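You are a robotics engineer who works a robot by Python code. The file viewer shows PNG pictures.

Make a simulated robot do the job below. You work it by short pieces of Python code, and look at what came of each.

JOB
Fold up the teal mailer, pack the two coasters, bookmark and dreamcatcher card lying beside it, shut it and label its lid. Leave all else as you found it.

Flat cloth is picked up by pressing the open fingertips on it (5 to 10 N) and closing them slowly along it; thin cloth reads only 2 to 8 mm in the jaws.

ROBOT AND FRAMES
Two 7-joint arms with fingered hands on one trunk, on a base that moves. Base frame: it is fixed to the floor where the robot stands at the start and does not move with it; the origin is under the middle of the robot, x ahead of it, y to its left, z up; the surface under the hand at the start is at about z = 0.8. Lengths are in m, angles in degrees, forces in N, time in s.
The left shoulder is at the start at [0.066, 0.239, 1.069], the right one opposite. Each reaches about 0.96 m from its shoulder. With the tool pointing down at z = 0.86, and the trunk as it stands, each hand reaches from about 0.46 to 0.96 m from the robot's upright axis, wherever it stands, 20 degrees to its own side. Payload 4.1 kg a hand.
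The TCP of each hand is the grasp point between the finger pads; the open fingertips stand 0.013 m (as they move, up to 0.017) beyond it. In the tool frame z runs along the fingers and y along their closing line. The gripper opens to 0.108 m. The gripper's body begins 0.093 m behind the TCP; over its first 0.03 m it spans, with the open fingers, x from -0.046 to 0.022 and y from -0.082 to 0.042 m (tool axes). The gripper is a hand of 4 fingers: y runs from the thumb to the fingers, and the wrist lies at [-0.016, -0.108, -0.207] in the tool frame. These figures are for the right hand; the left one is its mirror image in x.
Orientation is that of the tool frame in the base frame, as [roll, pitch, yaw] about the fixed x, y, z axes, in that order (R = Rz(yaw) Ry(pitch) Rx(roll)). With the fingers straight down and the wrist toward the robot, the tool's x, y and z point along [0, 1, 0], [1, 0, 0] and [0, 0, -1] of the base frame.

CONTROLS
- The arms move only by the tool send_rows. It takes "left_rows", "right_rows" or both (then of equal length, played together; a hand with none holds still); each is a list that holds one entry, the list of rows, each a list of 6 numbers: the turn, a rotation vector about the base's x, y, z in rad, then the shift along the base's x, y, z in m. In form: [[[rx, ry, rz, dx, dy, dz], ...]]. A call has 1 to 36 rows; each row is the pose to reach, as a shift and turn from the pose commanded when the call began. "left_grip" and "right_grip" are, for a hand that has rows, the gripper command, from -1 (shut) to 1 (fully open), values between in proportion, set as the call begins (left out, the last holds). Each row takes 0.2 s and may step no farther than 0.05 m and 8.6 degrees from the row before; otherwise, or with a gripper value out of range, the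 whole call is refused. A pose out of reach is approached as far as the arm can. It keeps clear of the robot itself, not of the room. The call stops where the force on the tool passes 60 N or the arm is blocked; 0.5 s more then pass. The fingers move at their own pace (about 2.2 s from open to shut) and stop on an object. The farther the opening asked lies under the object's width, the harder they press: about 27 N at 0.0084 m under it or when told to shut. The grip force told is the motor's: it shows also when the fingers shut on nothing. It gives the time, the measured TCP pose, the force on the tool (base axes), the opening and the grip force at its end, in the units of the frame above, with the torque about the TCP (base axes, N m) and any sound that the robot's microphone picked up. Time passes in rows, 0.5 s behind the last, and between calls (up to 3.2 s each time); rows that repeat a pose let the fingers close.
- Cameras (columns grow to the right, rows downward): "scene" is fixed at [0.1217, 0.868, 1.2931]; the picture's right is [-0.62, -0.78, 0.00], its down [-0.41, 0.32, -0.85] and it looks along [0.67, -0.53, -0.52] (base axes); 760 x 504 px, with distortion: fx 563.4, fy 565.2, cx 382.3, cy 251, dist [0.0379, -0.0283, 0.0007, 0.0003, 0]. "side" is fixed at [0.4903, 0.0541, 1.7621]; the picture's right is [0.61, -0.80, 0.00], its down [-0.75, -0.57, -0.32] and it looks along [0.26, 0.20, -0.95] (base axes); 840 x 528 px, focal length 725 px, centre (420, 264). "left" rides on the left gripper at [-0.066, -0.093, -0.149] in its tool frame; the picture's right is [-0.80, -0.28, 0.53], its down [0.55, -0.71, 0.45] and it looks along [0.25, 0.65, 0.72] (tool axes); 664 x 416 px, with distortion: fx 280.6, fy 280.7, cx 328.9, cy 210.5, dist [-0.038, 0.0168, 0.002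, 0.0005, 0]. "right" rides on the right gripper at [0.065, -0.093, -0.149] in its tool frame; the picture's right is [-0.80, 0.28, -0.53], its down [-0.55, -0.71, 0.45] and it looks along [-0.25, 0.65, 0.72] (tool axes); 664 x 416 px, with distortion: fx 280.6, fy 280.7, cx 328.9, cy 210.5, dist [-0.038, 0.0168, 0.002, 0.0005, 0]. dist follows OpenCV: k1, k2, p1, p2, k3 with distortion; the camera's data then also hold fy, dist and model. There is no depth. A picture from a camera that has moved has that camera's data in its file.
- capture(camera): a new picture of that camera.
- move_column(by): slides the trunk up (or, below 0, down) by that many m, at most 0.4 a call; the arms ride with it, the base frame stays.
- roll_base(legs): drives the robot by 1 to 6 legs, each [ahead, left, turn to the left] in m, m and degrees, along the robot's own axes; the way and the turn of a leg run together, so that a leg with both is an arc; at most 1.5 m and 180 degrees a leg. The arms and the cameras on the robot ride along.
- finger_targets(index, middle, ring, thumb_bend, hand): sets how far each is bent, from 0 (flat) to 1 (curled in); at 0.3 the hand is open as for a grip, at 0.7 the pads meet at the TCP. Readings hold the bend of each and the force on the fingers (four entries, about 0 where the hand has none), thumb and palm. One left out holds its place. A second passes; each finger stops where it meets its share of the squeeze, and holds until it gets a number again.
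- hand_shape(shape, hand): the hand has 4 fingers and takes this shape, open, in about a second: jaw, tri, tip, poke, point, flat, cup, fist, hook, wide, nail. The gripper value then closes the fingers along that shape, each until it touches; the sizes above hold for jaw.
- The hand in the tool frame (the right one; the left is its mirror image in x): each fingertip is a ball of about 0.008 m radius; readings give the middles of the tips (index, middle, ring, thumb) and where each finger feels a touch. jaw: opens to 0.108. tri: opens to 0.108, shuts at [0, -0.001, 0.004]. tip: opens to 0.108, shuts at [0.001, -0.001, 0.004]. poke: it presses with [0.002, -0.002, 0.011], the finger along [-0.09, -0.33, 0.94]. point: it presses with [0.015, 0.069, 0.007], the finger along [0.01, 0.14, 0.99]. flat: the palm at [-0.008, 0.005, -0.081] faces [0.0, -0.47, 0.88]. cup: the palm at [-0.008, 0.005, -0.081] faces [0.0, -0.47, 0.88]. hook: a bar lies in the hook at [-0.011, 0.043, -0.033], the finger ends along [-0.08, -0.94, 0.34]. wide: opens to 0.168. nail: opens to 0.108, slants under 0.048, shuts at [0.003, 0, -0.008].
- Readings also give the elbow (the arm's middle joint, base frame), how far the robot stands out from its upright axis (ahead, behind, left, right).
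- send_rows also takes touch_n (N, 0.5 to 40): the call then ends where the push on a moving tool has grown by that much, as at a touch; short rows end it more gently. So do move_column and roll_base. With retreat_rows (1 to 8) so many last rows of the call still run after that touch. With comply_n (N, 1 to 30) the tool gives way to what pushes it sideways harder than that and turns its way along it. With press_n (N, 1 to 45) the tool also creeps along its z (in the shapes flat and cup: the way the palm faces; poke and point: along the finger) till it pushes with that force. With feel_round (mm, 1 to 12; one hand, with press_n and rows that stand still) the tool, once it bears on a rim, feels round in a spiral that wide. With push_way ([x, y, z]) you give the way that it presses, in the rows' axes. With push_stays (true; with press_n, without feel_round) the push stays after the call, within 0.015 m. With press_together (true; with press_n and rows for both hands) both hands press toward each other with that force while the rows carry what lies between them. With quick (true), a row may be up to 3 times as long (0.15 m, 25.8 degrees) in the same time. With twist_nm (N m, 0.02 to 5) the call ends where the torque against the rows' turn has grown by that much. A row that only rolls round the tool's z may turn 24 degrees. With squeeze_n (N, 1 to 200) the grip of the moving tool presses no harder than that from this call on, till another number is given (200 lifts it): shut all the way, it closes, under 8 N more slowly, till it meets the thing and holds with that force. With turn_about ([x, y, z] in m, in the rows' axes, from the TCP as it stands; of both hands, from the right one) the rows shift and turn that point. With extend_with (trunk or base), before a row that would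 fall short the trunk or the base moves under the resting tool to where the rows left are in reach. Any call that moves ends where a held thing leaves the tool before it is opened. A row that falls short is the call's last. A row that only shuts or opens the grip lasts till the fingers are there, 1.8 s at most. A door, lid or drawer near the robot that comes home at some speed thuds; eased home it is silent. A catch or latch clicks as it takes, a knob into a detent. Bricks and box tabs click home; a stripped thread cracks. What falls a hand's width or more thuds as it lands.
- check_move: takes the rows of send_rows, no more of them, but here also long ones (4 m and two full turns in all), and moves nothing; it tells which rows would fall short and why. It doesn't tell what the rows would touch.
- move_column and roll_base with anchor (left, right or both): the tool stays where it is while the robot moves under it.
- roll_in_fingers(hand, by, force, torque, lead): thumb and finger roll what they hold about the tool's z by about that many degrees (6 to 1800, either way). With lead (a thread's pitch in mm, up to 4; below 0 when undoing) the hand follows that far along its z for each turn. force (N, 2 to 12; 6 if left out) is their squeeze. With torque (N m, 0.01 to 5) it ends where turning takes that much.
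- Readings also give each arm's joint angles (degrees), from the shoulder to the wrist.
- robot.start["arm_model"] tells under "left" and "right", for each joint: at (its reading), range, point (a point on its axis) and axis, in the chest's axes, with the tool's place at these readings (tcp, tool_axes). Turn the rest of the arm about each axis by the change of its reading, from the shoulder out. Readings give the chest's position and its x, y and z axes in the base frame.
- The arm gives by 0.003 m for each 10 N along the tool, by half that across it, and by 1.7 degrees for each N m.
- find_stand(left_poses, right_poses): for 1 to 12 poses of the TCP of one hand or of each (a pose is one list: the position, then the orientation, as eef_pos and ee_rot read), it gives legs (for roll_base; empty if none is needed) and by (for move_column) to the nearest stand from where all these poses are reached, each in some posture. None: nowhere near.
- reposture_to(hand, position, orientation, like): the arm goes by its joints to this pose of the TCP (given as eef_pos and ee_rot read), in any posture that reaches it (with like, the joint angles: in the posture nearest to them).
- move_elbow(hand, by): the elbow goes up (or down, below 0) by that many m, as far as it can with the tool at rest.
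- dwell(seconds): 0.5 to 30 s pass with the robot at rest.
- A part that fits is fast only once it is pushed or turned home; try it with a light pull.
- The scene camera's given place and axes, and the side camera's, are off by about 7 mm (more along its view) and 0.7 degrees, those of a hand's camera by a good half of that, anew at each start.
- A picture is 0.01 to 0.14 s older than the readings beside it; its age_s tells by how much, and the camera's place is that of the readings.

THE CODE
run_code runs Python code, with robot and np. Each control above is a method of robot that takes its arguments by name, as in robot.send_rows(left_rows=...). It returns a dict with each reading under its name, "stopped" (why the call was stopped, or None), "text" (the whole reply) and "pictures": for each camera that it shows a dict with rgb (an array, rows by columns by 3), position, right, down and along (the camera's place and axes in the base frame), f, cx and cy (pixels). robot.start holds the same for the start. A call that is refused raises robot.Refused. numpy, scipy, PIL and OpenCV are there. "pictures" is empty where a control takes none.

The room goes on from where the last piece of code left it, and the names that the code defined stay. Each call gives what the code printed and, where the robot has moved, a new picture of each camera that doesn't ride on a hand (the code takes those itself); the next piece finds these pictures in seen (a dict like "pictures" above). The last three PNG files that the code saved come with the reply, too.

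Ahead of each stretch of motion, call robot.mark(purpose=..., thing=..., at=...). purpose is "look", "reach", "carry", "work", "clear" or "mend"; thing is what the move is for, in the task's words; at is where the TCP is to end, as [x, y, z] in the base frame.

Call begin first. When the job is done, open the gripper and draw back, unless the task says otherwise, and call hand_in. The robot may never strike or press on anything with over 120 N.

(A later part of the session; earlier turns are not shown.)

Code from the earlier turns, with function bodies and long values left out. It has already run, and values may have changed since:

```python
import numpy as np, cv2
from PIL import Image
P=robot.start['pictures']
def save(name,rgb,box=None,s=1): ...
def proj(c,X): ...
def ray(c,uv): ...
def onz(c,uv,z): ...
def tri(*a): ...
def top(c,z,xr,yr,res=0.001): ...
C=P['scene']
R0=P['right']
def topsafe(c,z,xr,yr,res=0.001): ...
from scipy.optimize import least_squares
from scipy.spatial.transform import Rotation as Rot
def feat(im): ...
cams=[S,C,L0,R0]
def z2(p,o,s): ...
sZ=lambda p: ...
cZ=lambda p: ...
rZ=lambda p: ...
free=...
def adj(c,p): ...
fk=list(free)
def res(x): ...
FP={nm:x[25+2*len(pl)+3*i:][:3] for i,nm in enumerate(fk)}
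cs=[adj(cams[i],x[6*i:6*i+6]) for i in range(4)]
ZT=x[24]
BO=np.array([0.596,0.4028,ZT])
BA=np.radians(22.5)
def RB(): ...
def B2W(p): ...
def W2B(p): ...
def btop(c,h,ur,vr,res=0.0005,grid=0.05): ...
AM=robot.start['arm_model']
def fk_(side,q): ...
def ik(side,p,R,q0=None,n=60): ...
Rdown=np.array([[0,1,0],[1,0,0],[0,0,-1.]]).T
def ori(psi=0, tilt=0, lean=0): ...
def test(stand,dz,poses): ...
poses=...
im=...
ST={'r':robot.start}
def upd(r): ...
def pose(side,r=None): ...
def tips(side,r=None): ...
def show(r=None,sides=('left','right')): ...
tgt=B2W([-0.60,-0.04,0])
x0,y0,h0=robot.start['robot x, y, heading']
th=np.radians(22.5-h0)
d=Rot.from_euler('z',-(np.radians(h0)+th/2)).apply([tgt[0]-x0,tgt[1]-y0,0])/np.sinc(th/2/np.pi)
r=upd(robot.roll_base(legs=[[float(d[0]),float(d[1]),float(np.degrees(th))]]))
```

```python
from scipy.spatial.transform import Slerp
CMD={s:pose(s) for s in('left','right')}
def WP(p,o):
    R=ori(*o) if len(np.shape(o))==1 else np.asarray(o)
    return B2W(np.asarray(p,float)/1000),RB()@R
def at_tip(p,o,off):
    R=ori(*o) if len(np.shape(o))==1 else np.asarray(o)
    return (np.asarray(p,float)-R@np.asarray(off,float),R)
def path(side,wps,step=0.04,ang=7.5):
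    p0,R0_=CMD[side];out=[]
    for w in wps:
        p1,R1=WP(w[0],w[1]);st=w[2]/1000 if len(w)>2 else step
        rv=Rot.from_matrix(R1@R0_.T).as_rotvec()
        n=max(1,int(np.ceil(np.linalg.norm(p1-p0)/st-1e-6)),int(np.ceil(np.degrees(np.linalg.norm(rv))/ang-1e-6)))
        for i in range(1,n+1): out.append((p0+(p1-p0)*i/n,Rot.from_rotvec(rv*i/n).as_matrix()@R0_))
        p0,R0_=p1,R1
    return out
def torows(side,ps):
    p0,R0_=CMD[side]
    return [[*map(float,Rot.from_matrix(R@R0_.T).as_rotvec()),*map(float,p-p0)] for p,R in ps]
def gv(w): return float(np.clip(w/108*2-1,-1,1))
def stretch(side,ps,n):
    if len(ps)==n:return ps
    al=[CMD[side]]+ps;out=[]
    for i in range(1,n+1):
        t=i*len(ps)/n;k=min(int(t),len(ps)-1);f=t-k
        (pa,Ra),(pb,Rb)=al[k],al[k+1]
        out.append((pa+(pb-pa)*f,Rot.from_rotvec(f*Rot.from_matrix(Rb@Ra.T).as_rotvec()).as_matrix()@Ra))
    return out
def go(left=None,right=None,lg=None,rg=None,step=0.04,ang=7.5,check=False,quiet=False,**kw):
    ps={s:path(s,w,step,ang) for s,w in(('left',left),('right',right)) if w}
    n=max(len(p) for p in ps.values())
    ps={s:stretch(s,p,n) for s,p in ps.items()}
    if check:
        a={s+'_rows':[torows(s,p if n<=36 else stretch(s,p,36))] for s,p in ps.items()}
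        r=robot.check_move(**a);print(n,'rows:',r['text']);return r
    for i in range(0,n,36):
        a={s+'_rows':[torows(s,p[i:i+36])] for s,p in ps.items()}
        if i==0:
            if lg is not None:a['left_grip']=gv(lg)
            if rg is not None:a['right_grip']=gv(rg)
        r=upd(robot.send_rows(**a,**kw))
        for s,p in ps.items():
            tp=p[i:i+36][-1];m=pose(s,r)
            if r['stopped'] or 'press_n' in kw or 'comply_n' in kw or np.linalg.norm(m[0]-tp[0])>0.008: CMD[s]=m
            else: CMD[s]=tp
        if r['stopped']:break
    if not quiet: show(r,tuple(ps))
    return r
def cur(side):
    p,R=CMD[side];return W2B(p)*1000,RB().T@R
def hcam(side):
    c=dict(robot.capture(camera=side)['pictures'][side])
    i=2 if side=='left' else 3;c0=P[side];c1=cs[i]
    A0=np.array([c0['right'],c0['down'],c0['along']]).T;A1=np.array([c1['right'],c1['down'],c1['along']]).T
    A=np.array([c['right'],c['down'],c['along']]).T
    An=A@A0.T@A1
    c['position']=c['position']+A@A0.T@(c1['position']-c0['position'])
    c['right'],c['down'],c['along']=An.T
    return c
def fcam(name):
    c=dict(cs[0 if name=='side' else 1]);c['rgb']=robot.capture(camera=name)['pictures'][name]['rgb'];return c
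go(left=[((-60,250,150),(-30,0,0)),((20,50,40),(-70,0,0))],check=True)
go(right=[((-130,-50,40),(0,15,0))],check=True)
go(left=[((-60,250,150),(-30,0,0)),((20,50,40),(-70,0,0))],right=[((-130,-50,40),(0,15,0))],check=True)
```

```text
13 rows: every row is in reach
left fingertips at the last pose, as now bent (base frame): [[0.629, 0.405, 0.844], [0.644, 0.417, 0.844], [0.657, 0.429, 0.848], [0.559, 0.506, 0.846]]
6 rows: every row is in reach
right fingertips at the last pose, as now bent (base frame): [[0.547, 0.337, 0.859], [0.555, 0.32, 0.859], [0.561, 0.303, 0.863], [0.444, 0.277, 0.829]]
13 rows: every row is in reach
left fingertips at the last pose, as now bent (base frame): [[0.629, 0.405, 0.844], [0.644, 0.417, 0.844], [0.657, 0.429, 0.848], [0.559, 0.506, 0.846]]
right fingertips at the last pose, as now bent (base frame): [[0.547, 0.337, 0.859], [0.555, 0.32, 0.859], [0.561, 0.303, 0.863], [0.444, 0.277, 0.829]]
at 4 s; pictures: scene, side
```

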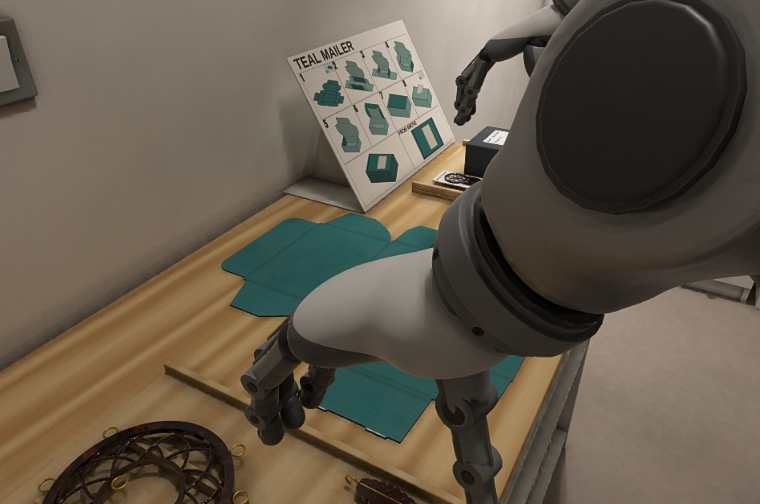

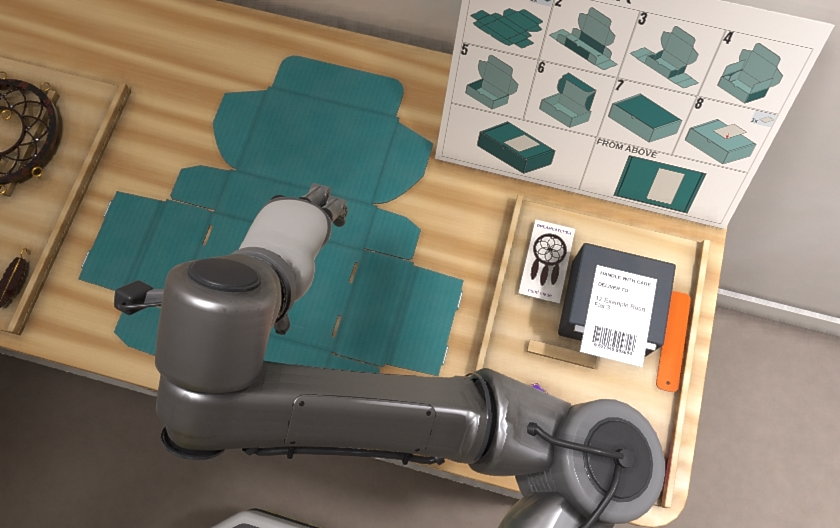

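```python
R1c=hcam('right');L1c=hcam('left')
robot.mark(purpose='reach',thing='teal mailer (front wall and base)',at=B2W([-0.135,-0.05,0.04]).tolist())
upd(robot.hand_shape(shape='nail',hand='right'))
go(left=[((-60,250,150),(-30,0,0)),((15,55,30),(-70,0,0))],right=[((-135,-50,35),(0,10,0))],lg=60,rg=40)
R2c=hcam('right');L2c=hcam('left')
print(ST['r']['right_fingertips'],ST['r']['right_bend'])
save('a.png',R2c['rgb'],None,2);save('b.png',L2c['rgb'],None,2)
save('c.png',np.hstack([btop(c,0,(-0.2,0.36),(-0.28,0.28),0.0008) for c in (R1c,L2c)]))
```

```text
t 8.6 stopped: None
left tcp [15.5 55.1 32.1] ori [-70.1   0.4  -0.1] F [-0.2  0.1 -0.3] w 0.06 gf 0.1 jaw ff [0.0, 0.0, 0.0, 0.0, 0.0, 0.0]
   tips [[19.7, 17.4, 27.8], [37.8, 22.4, 28.1], [52.7, 29.0, 31.9], [7.0, 92.2, 29.2]] q [40.5, 41.9, -39.6, 110.8, 67.6, -70.4, -10.4]
right tcp [-134.   -51.8   35.8] ori [ 0.1  9.8 -0.1] F [-0.8  0.4 -0.8] w 0.0402 gf 0.0 nail ff [0.1, 0.0, 0.0, 0.0, 0.0, 0.0]
   tips [[-108.4, -50.7, 48.0], [-147.0, -61.4, 85.5], [-152.0, -78.8, 93.9], [-163.3, -52.4, 39.9]] q [64.4, 29.9, -96.9, 136.0, 12.8, -108.1, 115.7]
[[0.0011, 0.0274, -0.0077], [-0.0096, -0.0043, -0.0512], [-0.027, -0.0079, -0.0603], [-0.0005, -0.0281, -0.009]] [0.62, 0.93, 0.95, 0.3]
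at 9 s; pictures: scene, side, a.png, b.png, c.png
```

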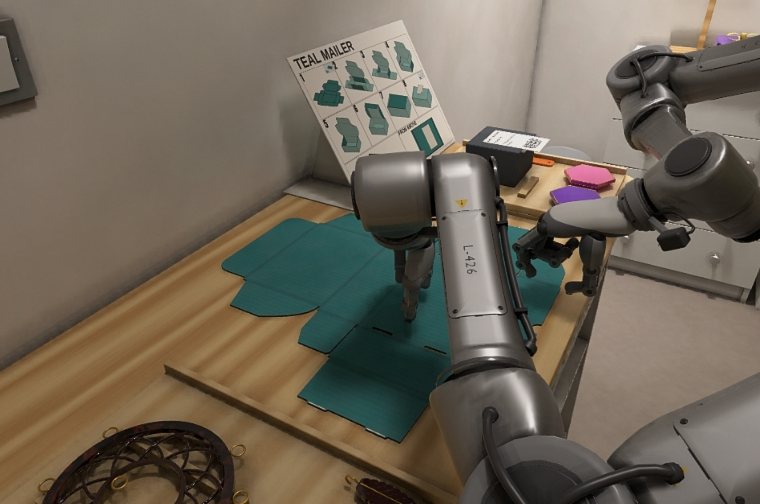

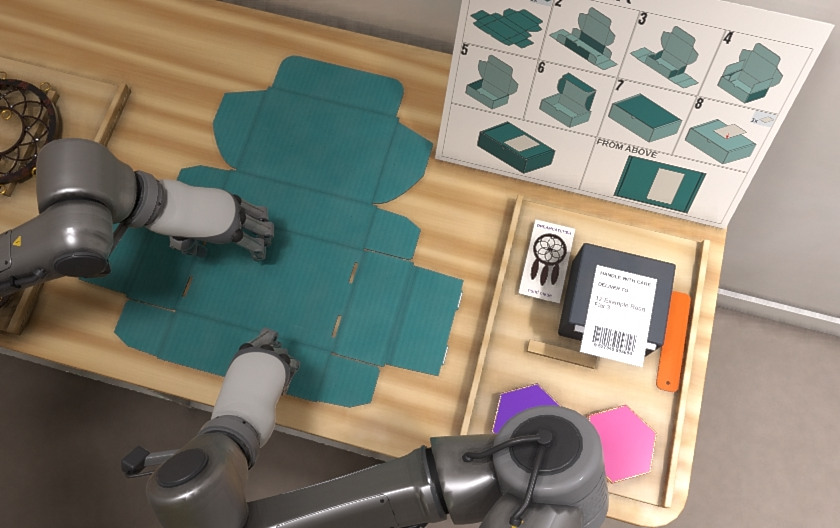

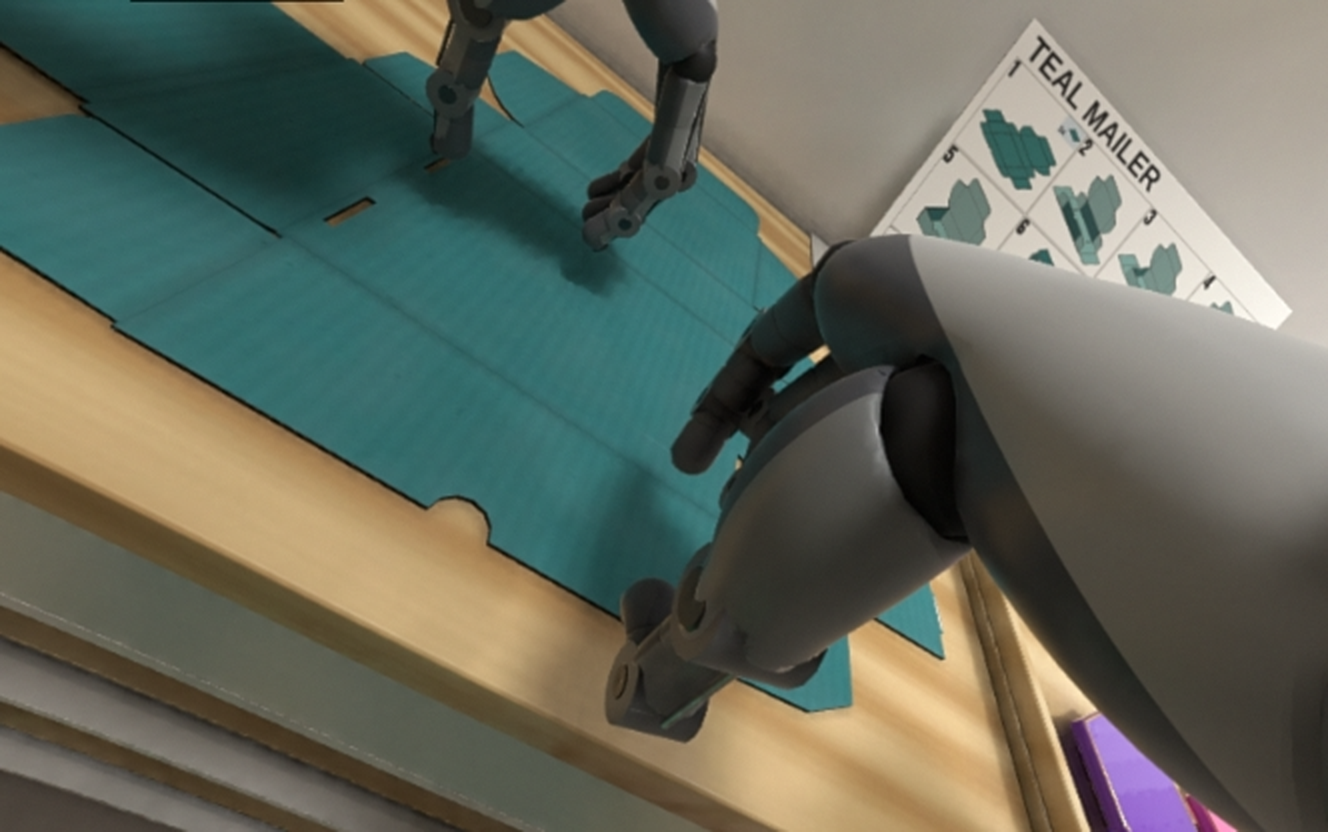

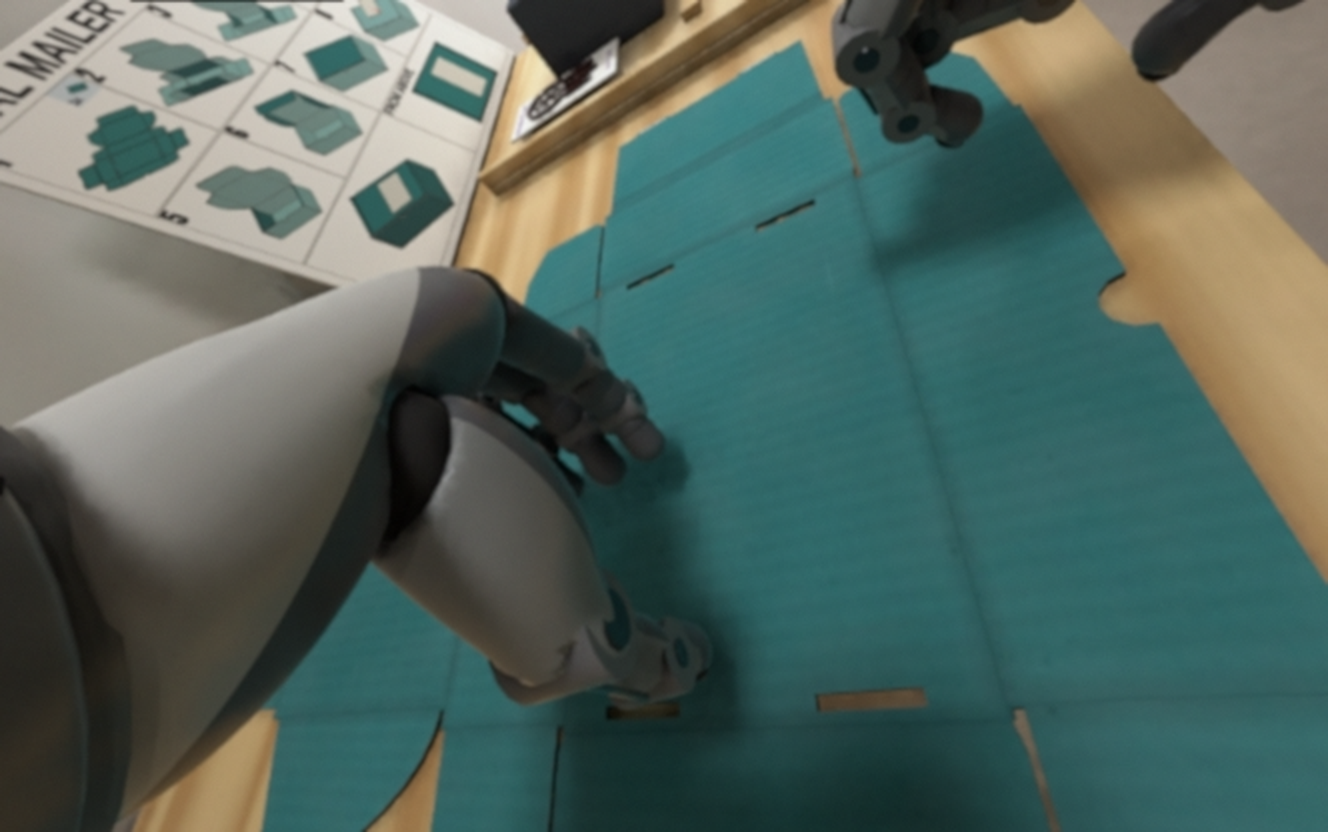

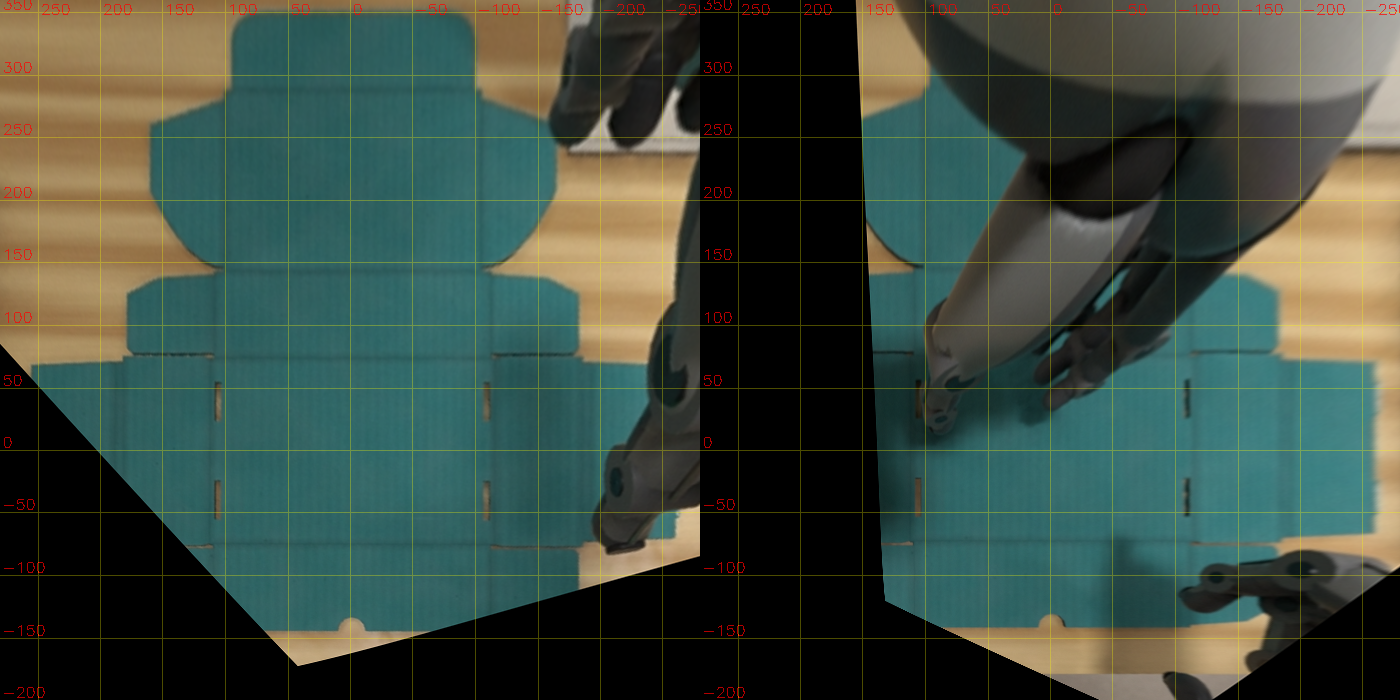

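```python
c=fcam('scene')
def mark_pts(c,pts,box,s,col=(255,0,0)):
    im=np.array(Image.fromarray(np.asarray(c['rgb'])).crop(box).resize((int((box[2]-box[0])*s),int((box[3]-box[1])*s)),Image.BICUBIC))
    for uv in proj(c,B2W(np.asarray(pts,float)/1000)):
        cv2.circle(im,(int((uv[0]-box[0]+.5)*s),int((uv[1]-box[1]+.5)*s)),3,col,-1)
    return im
def gam(im,g=0.6): return (255*(im/255.)**g).astype(np.uint8)
save('a.png',gam(mark_pts(c,tips('right'),(500,210,620,310),10)))
save('b.png',gam(mark_pts(L2c,tips('right'),(400,0,664,100),6)))
```

```text
at 9 s; pictures: a.png, b.png
```

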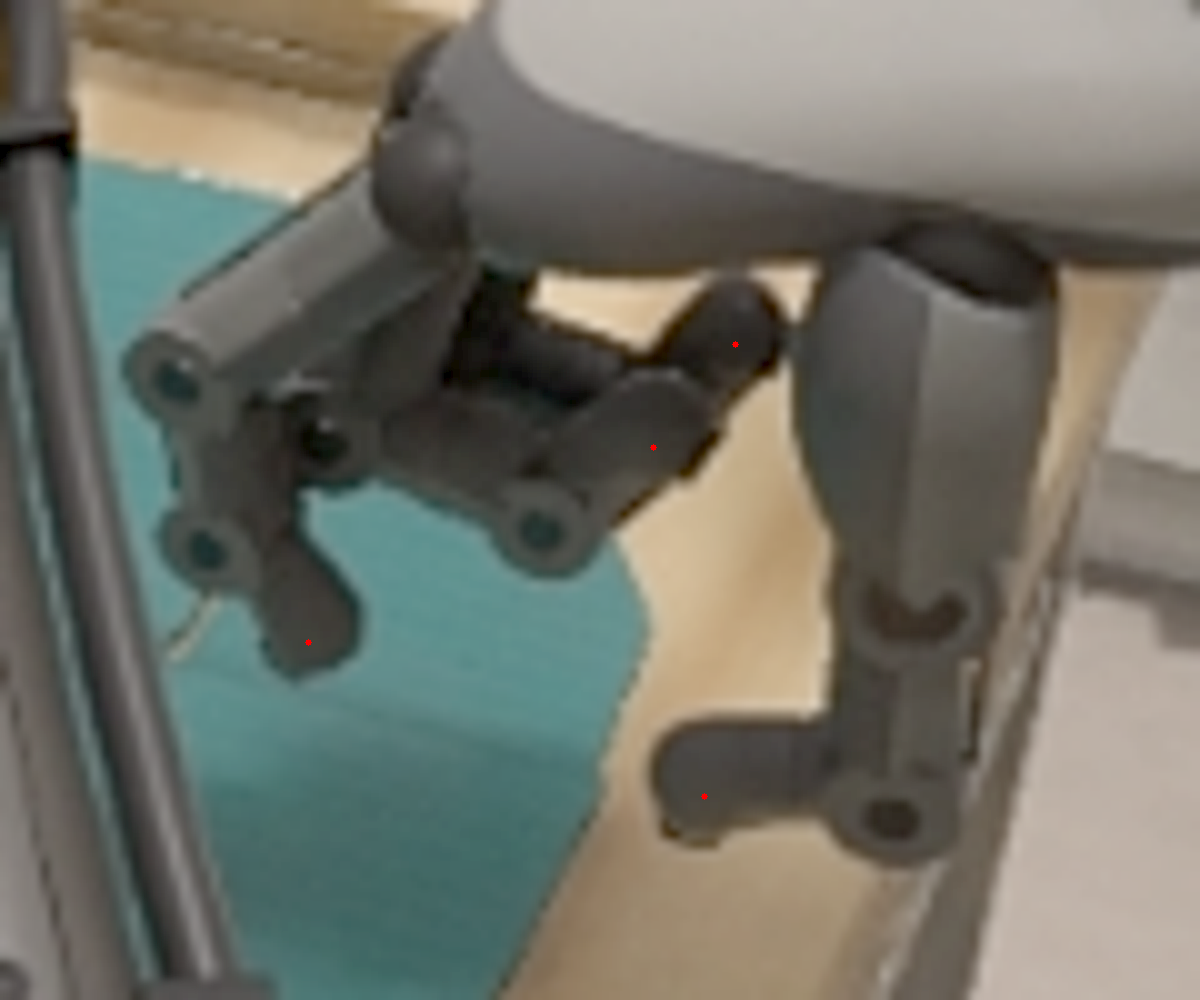

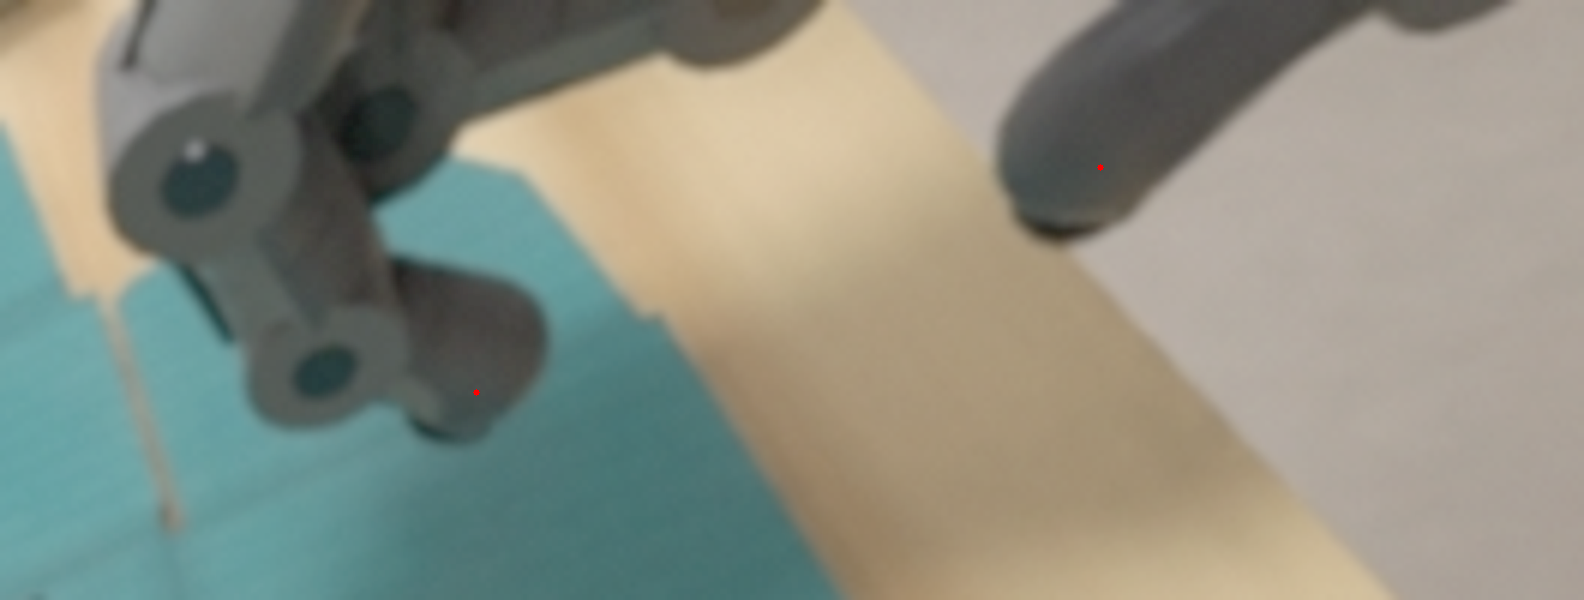

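```python
robot.mark(purpose='work',thing='teal mailer (hold the base down)',at=B2W([0.015,0.055,0.012]).tolist())
go(left=[((15,55,18),(-70,0,0)),((15,55,2),(-70,0,0),4)],touch_n=3)
p,R=cur('left')
r=go(left=[(p,R),(p,R),(p,R)],press_n=8,push_stays=True)
print(r['text'])
robot.mark(purpose='reach',thing='teal mailer (front wall edge)',at=B2W([-0.133,-0.05,0.0]).tolist())
go(right=[((-133,-50,12),(0,4,0))])
r=go(right=[((-133,-50,-10),(0,4,0),3)],touch_n=2)
print(r['text'])
R2c=hcam('right');L2c=hcam('left');c=fcam('scene')
save('a.png',gam(mark_pts(c,tips('right'),(480,230,620,340),9)))
save('b.png',gam(mark_pts(L2c,tips('right'),(400,0,664,160),6)))
save('c.png',gam(mark_pts(R2c,tips('right'),(200,200,460,416),5)))
```

```text
t 10.4 stopped: stopped in row 5 (left hand): the force on the tool changed by as much as was asked; the commanded pose now lies on the row's line, as far along as the tool got
left tcp [14.1 55.2  8.8] ori [-70.3   0.4  -0.1] F [-0.6 -0.5  0.4] w 0.06 gf 0.0 jaw ff [0.0, 0.1, 0.0, 0.0, 0.6, 0.1]
   tips [[18.8, 17.9, 4.6], [36.0, 23.4, 4.9], [51.2, 29.0, 8.6], [5.8, 92.4, 5.9]] q [39.1, 41.0, -40.7, 109.4, 66.1, -68.7, -11.8]
  >> left_touch: [-, -, -, [0.0, -0.0432, 0.013]]
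t 11.4 stopped: None
left tcp [14.2 55.1  8.6] ori [-70.3   0.4   0. ] F [-1.7  1.6  8.4] w 0.06 gf 0.0 jaw ff [2.1, 1.0, 0.0, 0.1, 5.9, 0.0]
   tips [[18.9, 17.8, 4.3], [36.1, 23.3, 4.7], [51.3, 28.8, 8.4], [5.8, 92.2, 5.7]] q [39.2, 40.9, -40.8, 109.1, 66.0, -68.6, -11.9]
  >> left_touch: [[-0.0132, 0.0389, 0.0131], [0.0144, 0.036, 0.0136], -, [0.0004, -0.0436, 0.0117]]
time: 11.4
left_eef_pos: [0.588, 0.4591, 0.8157]
left_ee_rot: [179.6, 0.0, 42.2]
left_contact_force: [-2.2, 0.8, 8.4]
left_mean force: [-0.49, -0.19, 6.94]
left_still pressing with: 8
left_wrist_torque: [0.11, 0.12, -0.03]
left_gripper_width: 0.06
left_gripper_force: 0.0
left_shape: jaw
left_bend: [0.48, 0.48, 0.48, 0.48]
left_finger forces: [2.1, 1.0, 0.0, 0.1, 5.9, 0.0]
left_fingertips: [[-0.0081, 0.0367, 0.0045], [0.0099, 0.0373, 0.0041], [0.0261, 0.0372, 0.0004], [0.0047, -0.0378, 0.0026]]
left_touch: [[-0.0132, 0.0389, 0.0131], [0.0144, 0.036, 0.0136], -, [0.0004, -0.0436, 0.0117]]
left_joint angles: [39.2, 40.9, -40.8, 109.1, 66.0, -68.6, -11.9]
left_elbow: [0.2064, 0.6685, 0.9594]
right_eef_pos: [0.4917, 0.3036, 0.8429]
right_ee_rot: [170.2, 0.1, 112.6]
right_contact_force: [-0.3, -0.2, 0.3]
right_mean force: [-0.19, -0.1, -0.18]
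right_wrist_torque: [-0.03, -0.01, 0.01]
right_gripper_width: 0.0402
right_gripper_force: 0.0
right_shape: nail
right_bend: [0.62, 0.93, 0.95, 0.3]
right_finger forces: [0.0, 0.0, 0.0, 0.1, 0.0, 0.1]
right_fingertips: [[0.0011, 0.0274, -0.0077], [-0.0096, -0.0043, -0.0512], [-0.027, -0.0079, -0.0603], [-0.0005, -0.0281, -0.009]]
right_joint angles: [64.3, 29.9, -96.9, 135.9, 12.8, -107.9, 115.6]
right_elbow: [0.5827, -0.027, 1.0351]
left joints allow a turn about the tool's z of: [180.0, -90.0]
trunk travel left (down, up): [-0.674, 0.266]
robot x, y, heading: [0.0637, 0.1345, 21.2]
stands out: [0.671, 0.289, 0.526, 0.416]
chest position: [0.0624, 0.1363, 1.1669]
chest axes: [[0.9336, 0.3582, -0.003], [-0.3582, 0.9336, -0.0006], [0.0026, 0.0016, 1.0]]
t 12.1 stopped: None
right tcp [-133.2  -51.9   13. ] ori [-0.1  3.8 -0.1] F [-0.1  0.6 -0.1] w 0.0402 gf 0.1 nail ff [0.0, 0.0, 0.0, 0.0, 0.0, 0.1]
   tips [[-106.4, -50.8, 22.5], [-140.9, -61.4, 63.8], [-145.1, -78.8, 72.7], [-161.8, -52.3, 20.1]] q [62.8, 30.9, -94.5, 133.2, 18.0, -102.9, 113.6]
  >> left_touch: [[-0.0132, 0.0385, 0.0132], [0.0131, 0.0371, 0.0132], -, [-0.0009, -0.0432, 0.0118]]
t 14.3 stopped: stopped in row 8 (right hand): the force on the tool changed by as much as was asked; the commanded pose now lies on the row's line, as far along as the tool got
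right tcp [-133.5  -52.6   -4.6] ori [-0.   3.9  0. ] F [ 0.  -0.2 -0.1] w 0.0403 gf 0.1 nail ff [0.0, 0.0, 0.0, 0.0, 0.0, 0.1]
   tips [[-106.4, -51.7, 5.7], [-141.3, -62.2, 46.2], [-145.5, -79.6, 55.0], [-162.1, -53.1, 2.5]] q [62.0, 30.6, -96.4, 131.5, 16.1, -101.3, 114.3]
  >> left_touch: [[-0.0136, 0.0392, 0.0132], [0.0125, 0.0374, 0.0131], -, [0.0003, -0.0422, 0.0127]]
time: 14.3
left_eef_pos: [0.5887, 0.4596, 0.8156]
left_ee_rot: [179.9, -0.1, 42.4]
left_contact_force: [-1.2, 1.1, 9.5]
left_still pressing with: 8
left_wrist_torque: [-0.04, 0.0, -0.02]
left_gripper_width: 0.0596
left_gripper_force: 0.0
left_shape: jaw
left_bend: [0.48, 0.48, 0.48, 0.48]
left_finger forces: [2.8, 2.1, 0.1, 0.0, 3.5, 0.0]
left_fingertips: [[-0.0081, 0.0367, 0.0045], [0.0082, 0.0386, 0.0038], [0.0261, 0.0372, 0.0004], [0.0047, -0.0378, 0.0026]]
left_touch: [[-0.0136, 0.0392, 0.0132], [0.0125, 0.0374, 0.0131], -, [0.0003, -0.0422, 0.0127]]
left_joint angles: [39.3, 40.9, -40.8, 109.1, 66.0, -68.8, -11.7]
left_elbow: [0.2133, 0.667, 0.9602]
right_eef_pos: [0.4928, 0.3031, 0.8025]
right_ee_rot: [176.1, 0.0, 112.5]
right_contact_force: [0.1, -0.2, -0.1]
right_wrist_torque: [0.01, -0.03, 0.03]
right_gripper_width: 0.0403
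right_gripper_force: 0.1
right_shape: nail
right_bend: [0.62, 0.93, 0.95, 0.3]
right_finger forces: [0.0, 0.0, 0.0, 0.0, 0.0, 0.1]
right_fingertips: [[0.0009, 0.0277, -0.0084], [-0.0096, -0.0043, -0.0512], [-0.027, -0.0079, -0.0603], [-0.0005, -0.0281, -0.009]]
right_joint angles: [62.0, 30.6, -96.4, 131.5, 16.1, -101.3, 114.3]
right_elbow: [0.576, -0.0364, 1.0234]
right joints allow a turn about the tool's z of: [50.0, -240.0]
trunk travel left (down, up): [-0.673, 0.267]
robot x, y, heading: [0.0637, 0.1345, 21.2]
stands out: [0.671, 0.289, 0.526, 0.421]
chest position: [0.0642, 0.136, 1.166]
chest axes: [[0.9337, 0.3582, -0.003], [-0.3582, 0.9337, -0.0006], [0.0026, 0.0016, 1.0]]
stopped in row 8 (right hand): the force on the tool changed by as much as was asked; the commanded pose now lies on the row's line, as far along as the tool got
at 14 s; pictures: scene, side, a.png, b.png, c.png
```

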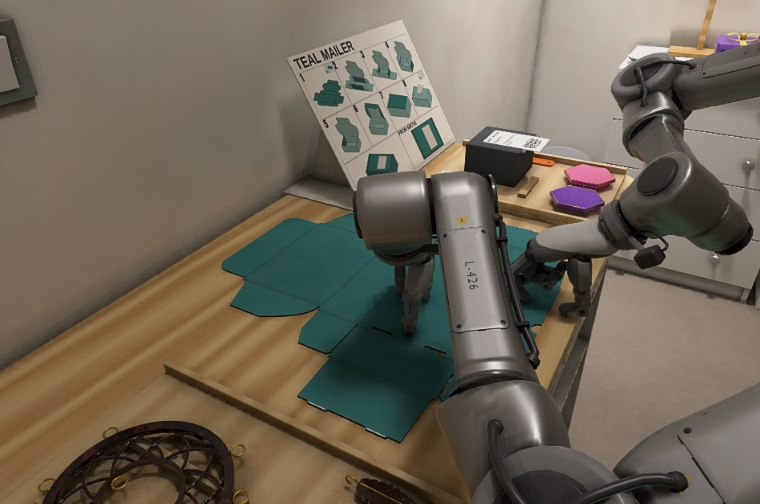

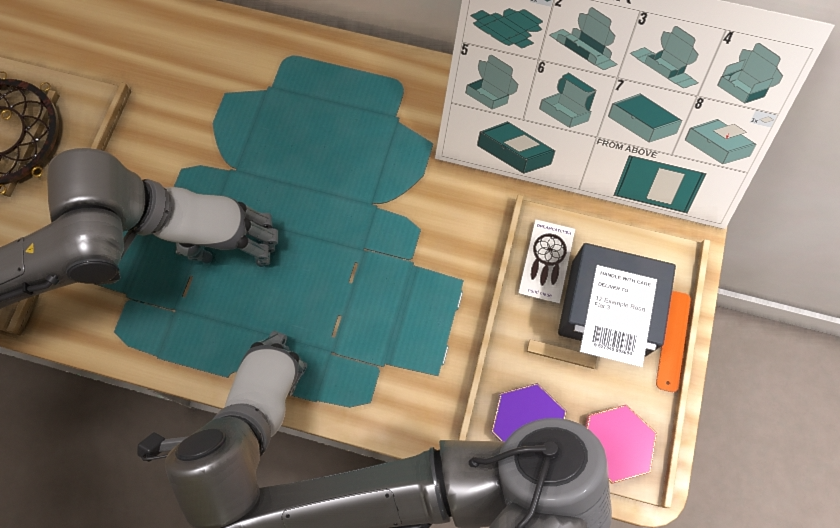

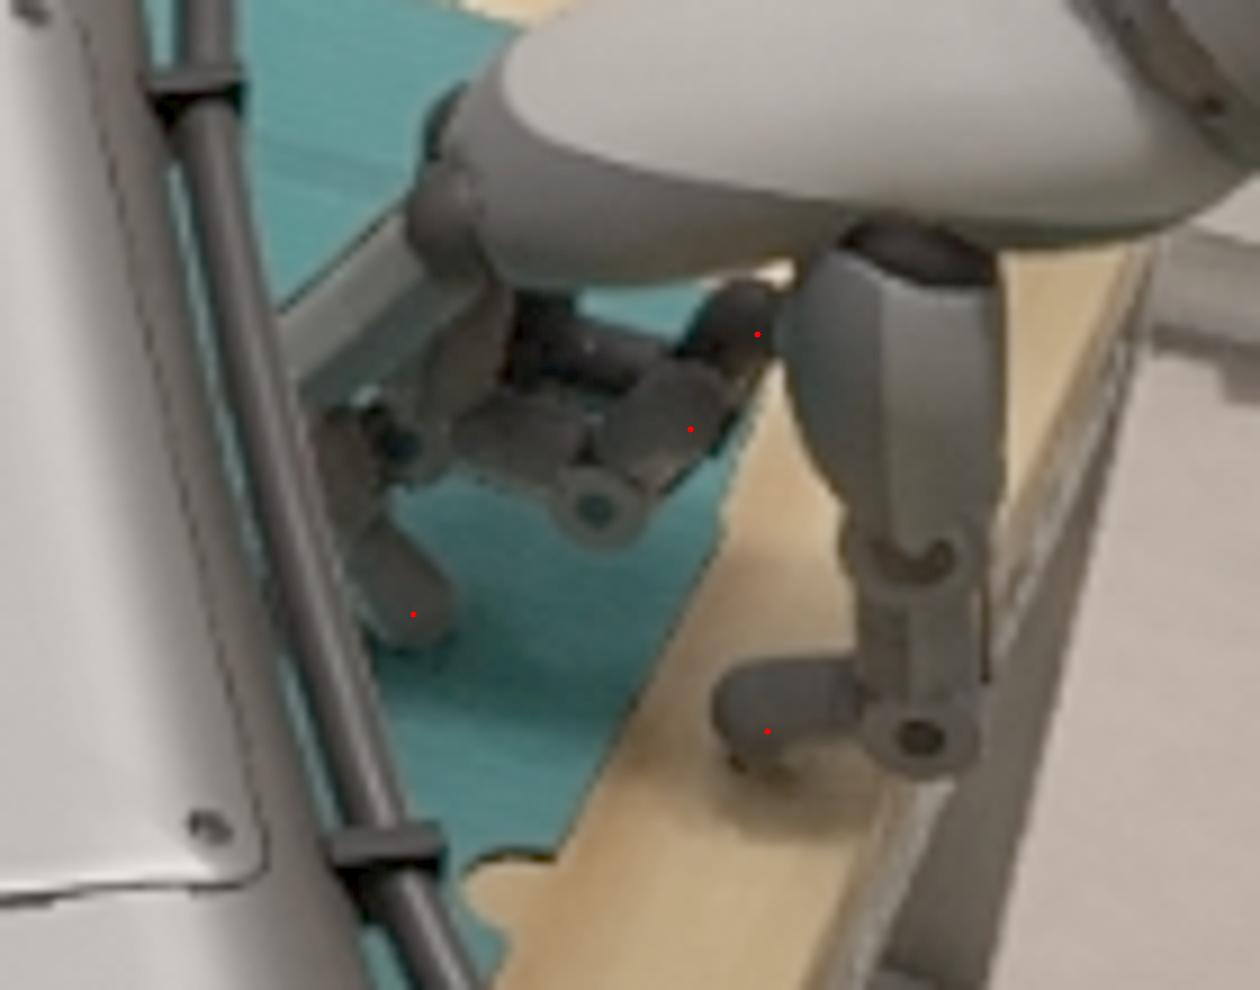

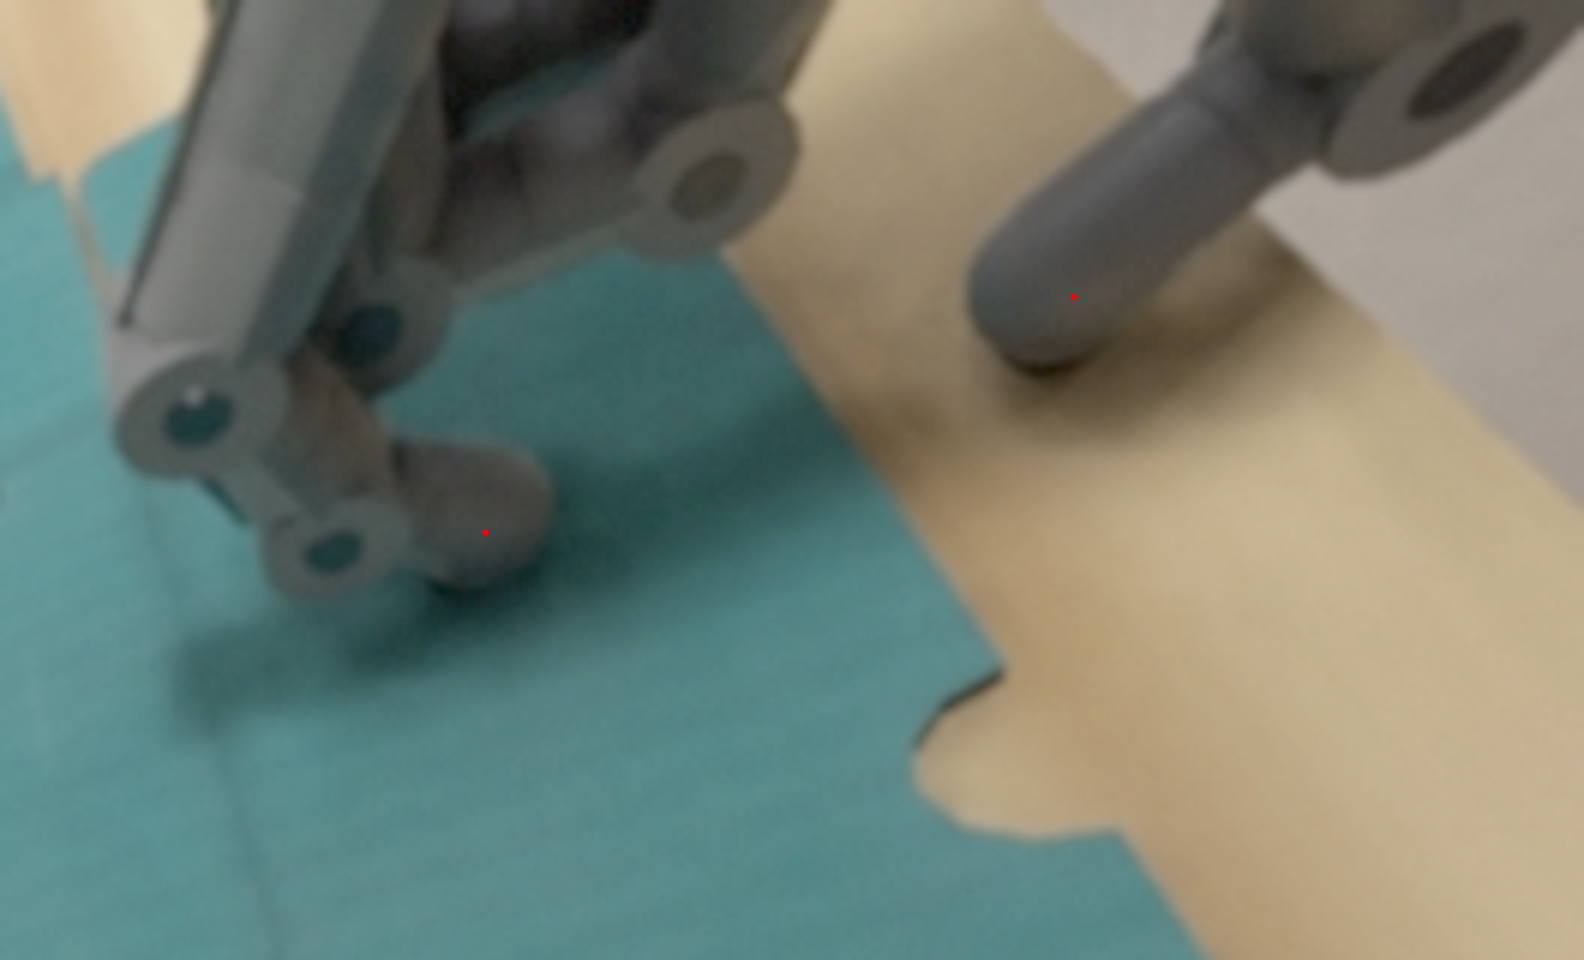

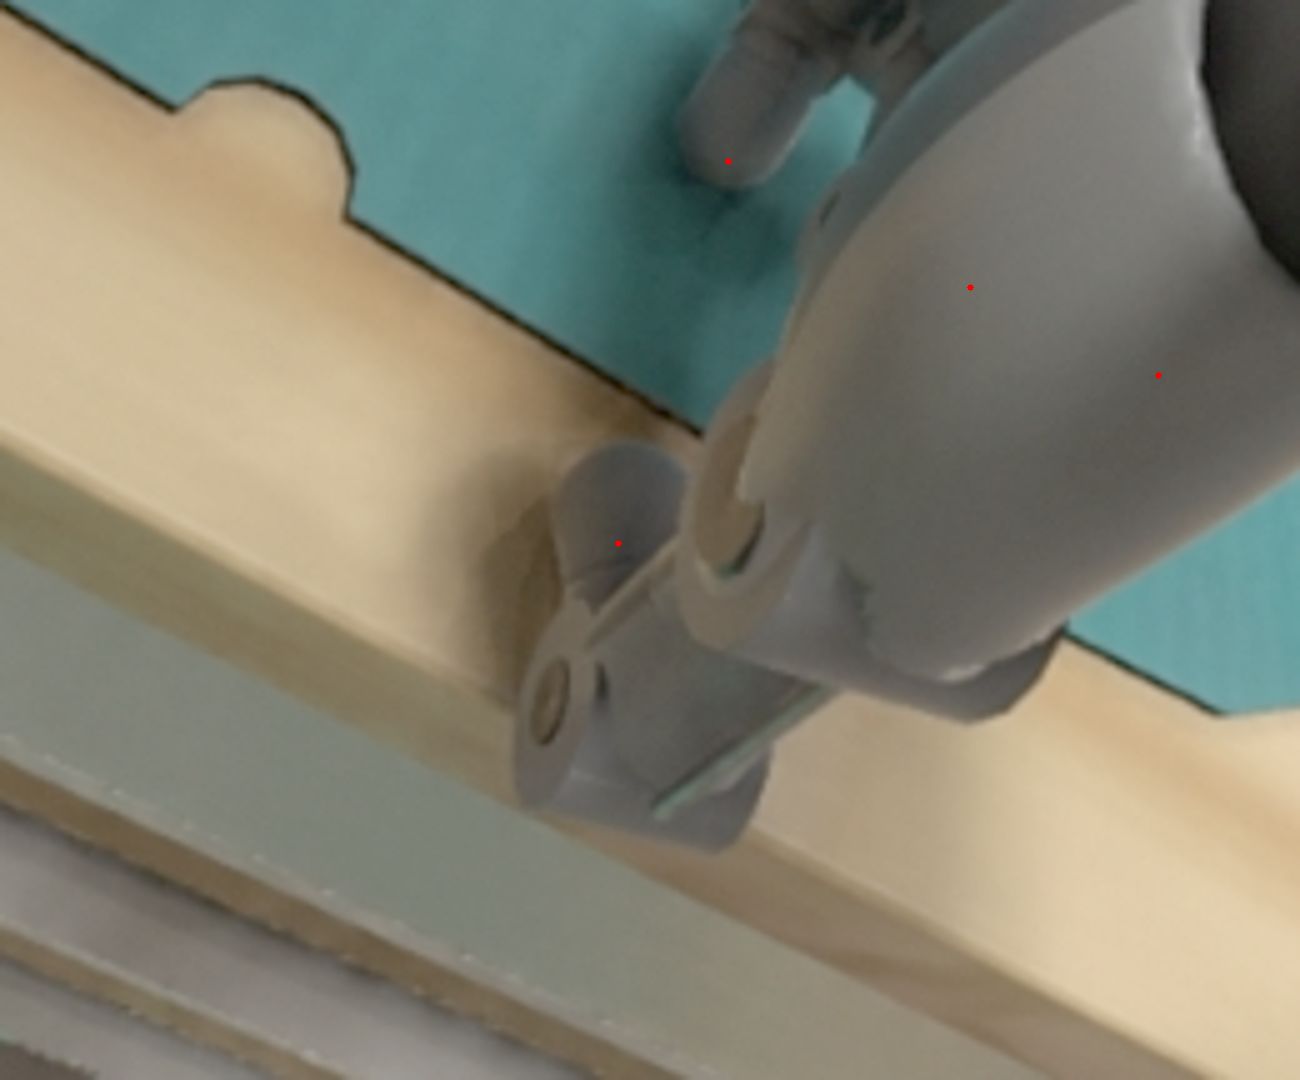

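```python
def ladj(c,p):
    A=np.array([c['right'],c['down'],c['along']]).T;c=dict(c)
    An=A@Rot.from_rotvec(p[:3]).as_matrix();c['position']=c['position']+A@p[3:]
    c['right'],c['down'],c['along']=An.T;return c
def lpar(c0,c1):
    A0=np.array([c0['right'],c0['down'],c0['along']]).T;A1=np.array([c1['right'],c1['down'],c1['along']]).T
    return np.concatenate([Rot.from_matrix(np.linalg.solve(A0,A1)).as_rotvec(),A0.T@(c1['position']-c0['position'])])
base=[lpar(cams[i],cs[i]) for i in range(4)]
views=[(0,cs[0]),(1,cs[1]),(2,cs[2]),(3,cs[3]),(3,R1c),(2,L1c),(3,R2c),(2,L2c)]
Fv=[feat(topsafe(c,ZT,(0.35,1.05),(-0.2,0.72))) for k,c in views]
fpts=[(72,256),(-72,256),(-72,-256),(72,-256),(260,162),(260,-162),(145,105),(145,-105),(125,180),(125,-180),(-125,180),(-125,-180),(-137,0),(39,106),(-39,106),(39,-106),(-39,-106),(76,182),(76,-182),(-76,182),(-76,-182),(286,100),(286,-100),(343,90),(343,-90),(-75,112),(-75,-112),(75,112),(75,-112)]
O=[]
for fu,fv in fpts:
    w=B2W([fu/1000,fv/1000,0]);u=int(round((0.72-w[1])*1000));v=int(round((1.05-w[0])*1000));h=15;r=7
    T=Fv[0][v-h:v+h+1,u-h:u+h+1];o=[(0,proj(cs[0],[1.05-v*.001,0.72-u*.001,ZT])[0])]
    for k in range(1,len(views)):
        m=cv2.matchTemplate(Fv[k][v-h-r:v+h+r+1,u-h-r:u+h+r+1],T,cv2.TM_CCOEFF_NORMED);_,mx,_,(a,b)=cv2.minMaxLoc(m)
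        if mx>0.93 and 0<a<2*r and 0<b<2*r:
            sa=a+0.5*(m[b,a-1]-m[b,a+1])/(m[b,a-1]-2*m[b,a]+m[b,a+1]);sb=b+0.5*(m[b-1,a]-m[b+1,a])/(m[b-1,a]-2*m[b,a]+m[b+1,a])
            o.append((k,proj(views[k][1],[1.05-(v+sb-r)*.001,0.72-(u+sa-r)*.001,ZT])[0]))
    if len(o)>1:O.append((o,np.array([1.05-v*.001,0.72-u*.001])))
print([sum(any(k==j for k,_ in o) for o,_ in O) for j in range(8)])
Z1=0.8025
def res2(x):
    vs=[ladj(c,x[6*k:6*k+6]) for k,c in views];r=[]
    for i in range(4):
        f=1 if i<2 else .55;p=x[6*i:6*i+6]+base[i]
        r+=list(p[:3]/np.radians(.5*f))+list(p[3:]/(.005*f))
    n=24
    for o,_ in O:
        X=[x[n],x[n+1],Z1];n+=2
        for k,uv in o:r+=list((proj(vs[k],X)[0]-uv)/(.5 if k<2 else .9))
    for nm in fk:
        X=x[n:n+3];n+=3
        for k,uv in free[nm]: r+=list((proj(vs[k],X)[0]-uv)/.7)
    return np.array(r)
x0=np.concatenate([np.zeros(24)]+[w for _,w in O]+[FP[n] for n in fk])
sol=least_squares(res2,x0,loss='soft_l1');x=sol.x;print(sol.cost)
for i in range(4):p=x[6*i:6*i+6]+base[i];print(np.degrees(p[:3]).round(2),(p[3:]*1000).round(1))
A=np.array([w for _,w in O]);Bn=x[24:24+2*len(O)].reshape(-1,2)
M,_=cv2.estimateAffinePartial2D(A*1000,Bn*1000);print(M,np.hypot(*M[:,0]))
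cs=[ladj(cs[i],x[6*i:6*i+6]) for i in range(4)]
FP={nm:x[24+2*len(O)+3*i:][:3] for i,nm in enumerate(fk)}
BO=np.array([*(M@np.array([BO[0]*1000,BO[1]*1000,1])/1000),Z1]);BA+=np.arctan2(M[1,0],M[0,0]);ZT=Z1
print(BO,np.degrees(BA))
for k,v in FP.items():print(k,(W2B(v)*1000).round(1))
show()
save('a.png',np.hstack([btop(c,0,(-0.2,0.2),(-0.2,0.2),0.0005) for c in (hcam('right'),hcam('left'))]))
```

```text
[27, 18, 20, 5, 20, 12, 8, 8]
34.65669287521459
[-0.48 -0.09 -0.  ] [-4.3  0.8  8.4]
[-0.24 -0.58  0.22] [-6.2  2.   0.9]
[0.15 0.49 0.  ] [ 2.6  0.9 -0.6]
[ 0.11 -0.09  0.44] [-0.3  4.2 10. ]
[[ 1.00071178  0.00309269 -0.55978894]
 [-0.00309269  1.00071178 -0.44668341]] 1.0007165621130103
[0.59711017 0.40079678 0.8025    ] 22.322928541677282
labTL [ 105.1 -414.8   82.5]
labTR [ 107.2 -491.1   82.5]
labBL [  -8.9 -416.2   81.1]
labBR [  -6.7 -492.3   80.5]
cTL [ 173.2 -330.6   17.9]
cTR [ 174.8 -386.5   17.5]
cBL [  64.2 -332.    16.4]
cBR [  64.6 -386.4   18.1]
p1 [ -48.3 -380.3   22.2]
p2 [ -74.1 -423.    23.2]
p4 [-146.5 -380.5   21.6]
p5 [-121.8 -338.2   20.4]
p6 [ -75.2 -337.    22.7]
t 14.3 stopped: stopped in row 8 (right hand): the force on the tool changed by as much as was asked; the commanded pose now lies on the row's line, as far along as the tool got
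left tcp [14.6 57.6 13.1] ori [-69.9   0.1   0.1] F [-0.7  1.5  9.5] w 0.0596 gf 0.0 jaw ff [2.8, 2.1, 0.1, 0.0, 3.5, 0.0]
   tips [[19.6, 20.3, 8.6], [35.5, 24.1, 9.4], [51.8, 31.6, 12.8], [6.0, 94.7, 10.4]] q [39.3, 40.9, -40.8, 109.1, 66.0, -68.8, -11.7]
right tcp [-133.6  -50.8    0. ] ori [0.2 3.9 0. ] F [ 0.  -0.2 -0.1] w 0.0403 gf 0.1 nail ff [0.0, 0.0, 0.0, 0.0, 0.0, 0.1]
   tips [[-106.5, -49.8, 10.3], [-141.3, -60.4, 50.8], [-145.5, -77.8, 59.6], [-162.2, -51.3, 7.1]] q [62.0, 30.6, -96.4, 131.5, 16.1, -101.3, 114.3]
  >> left_touch: [[-0.0136, 0.0392, 0.0132], [0.0125, 0.0374, 0.0131], -, [0.0003, -0.0422, 0.0127]]
at 14 s; pictures: a.png
```

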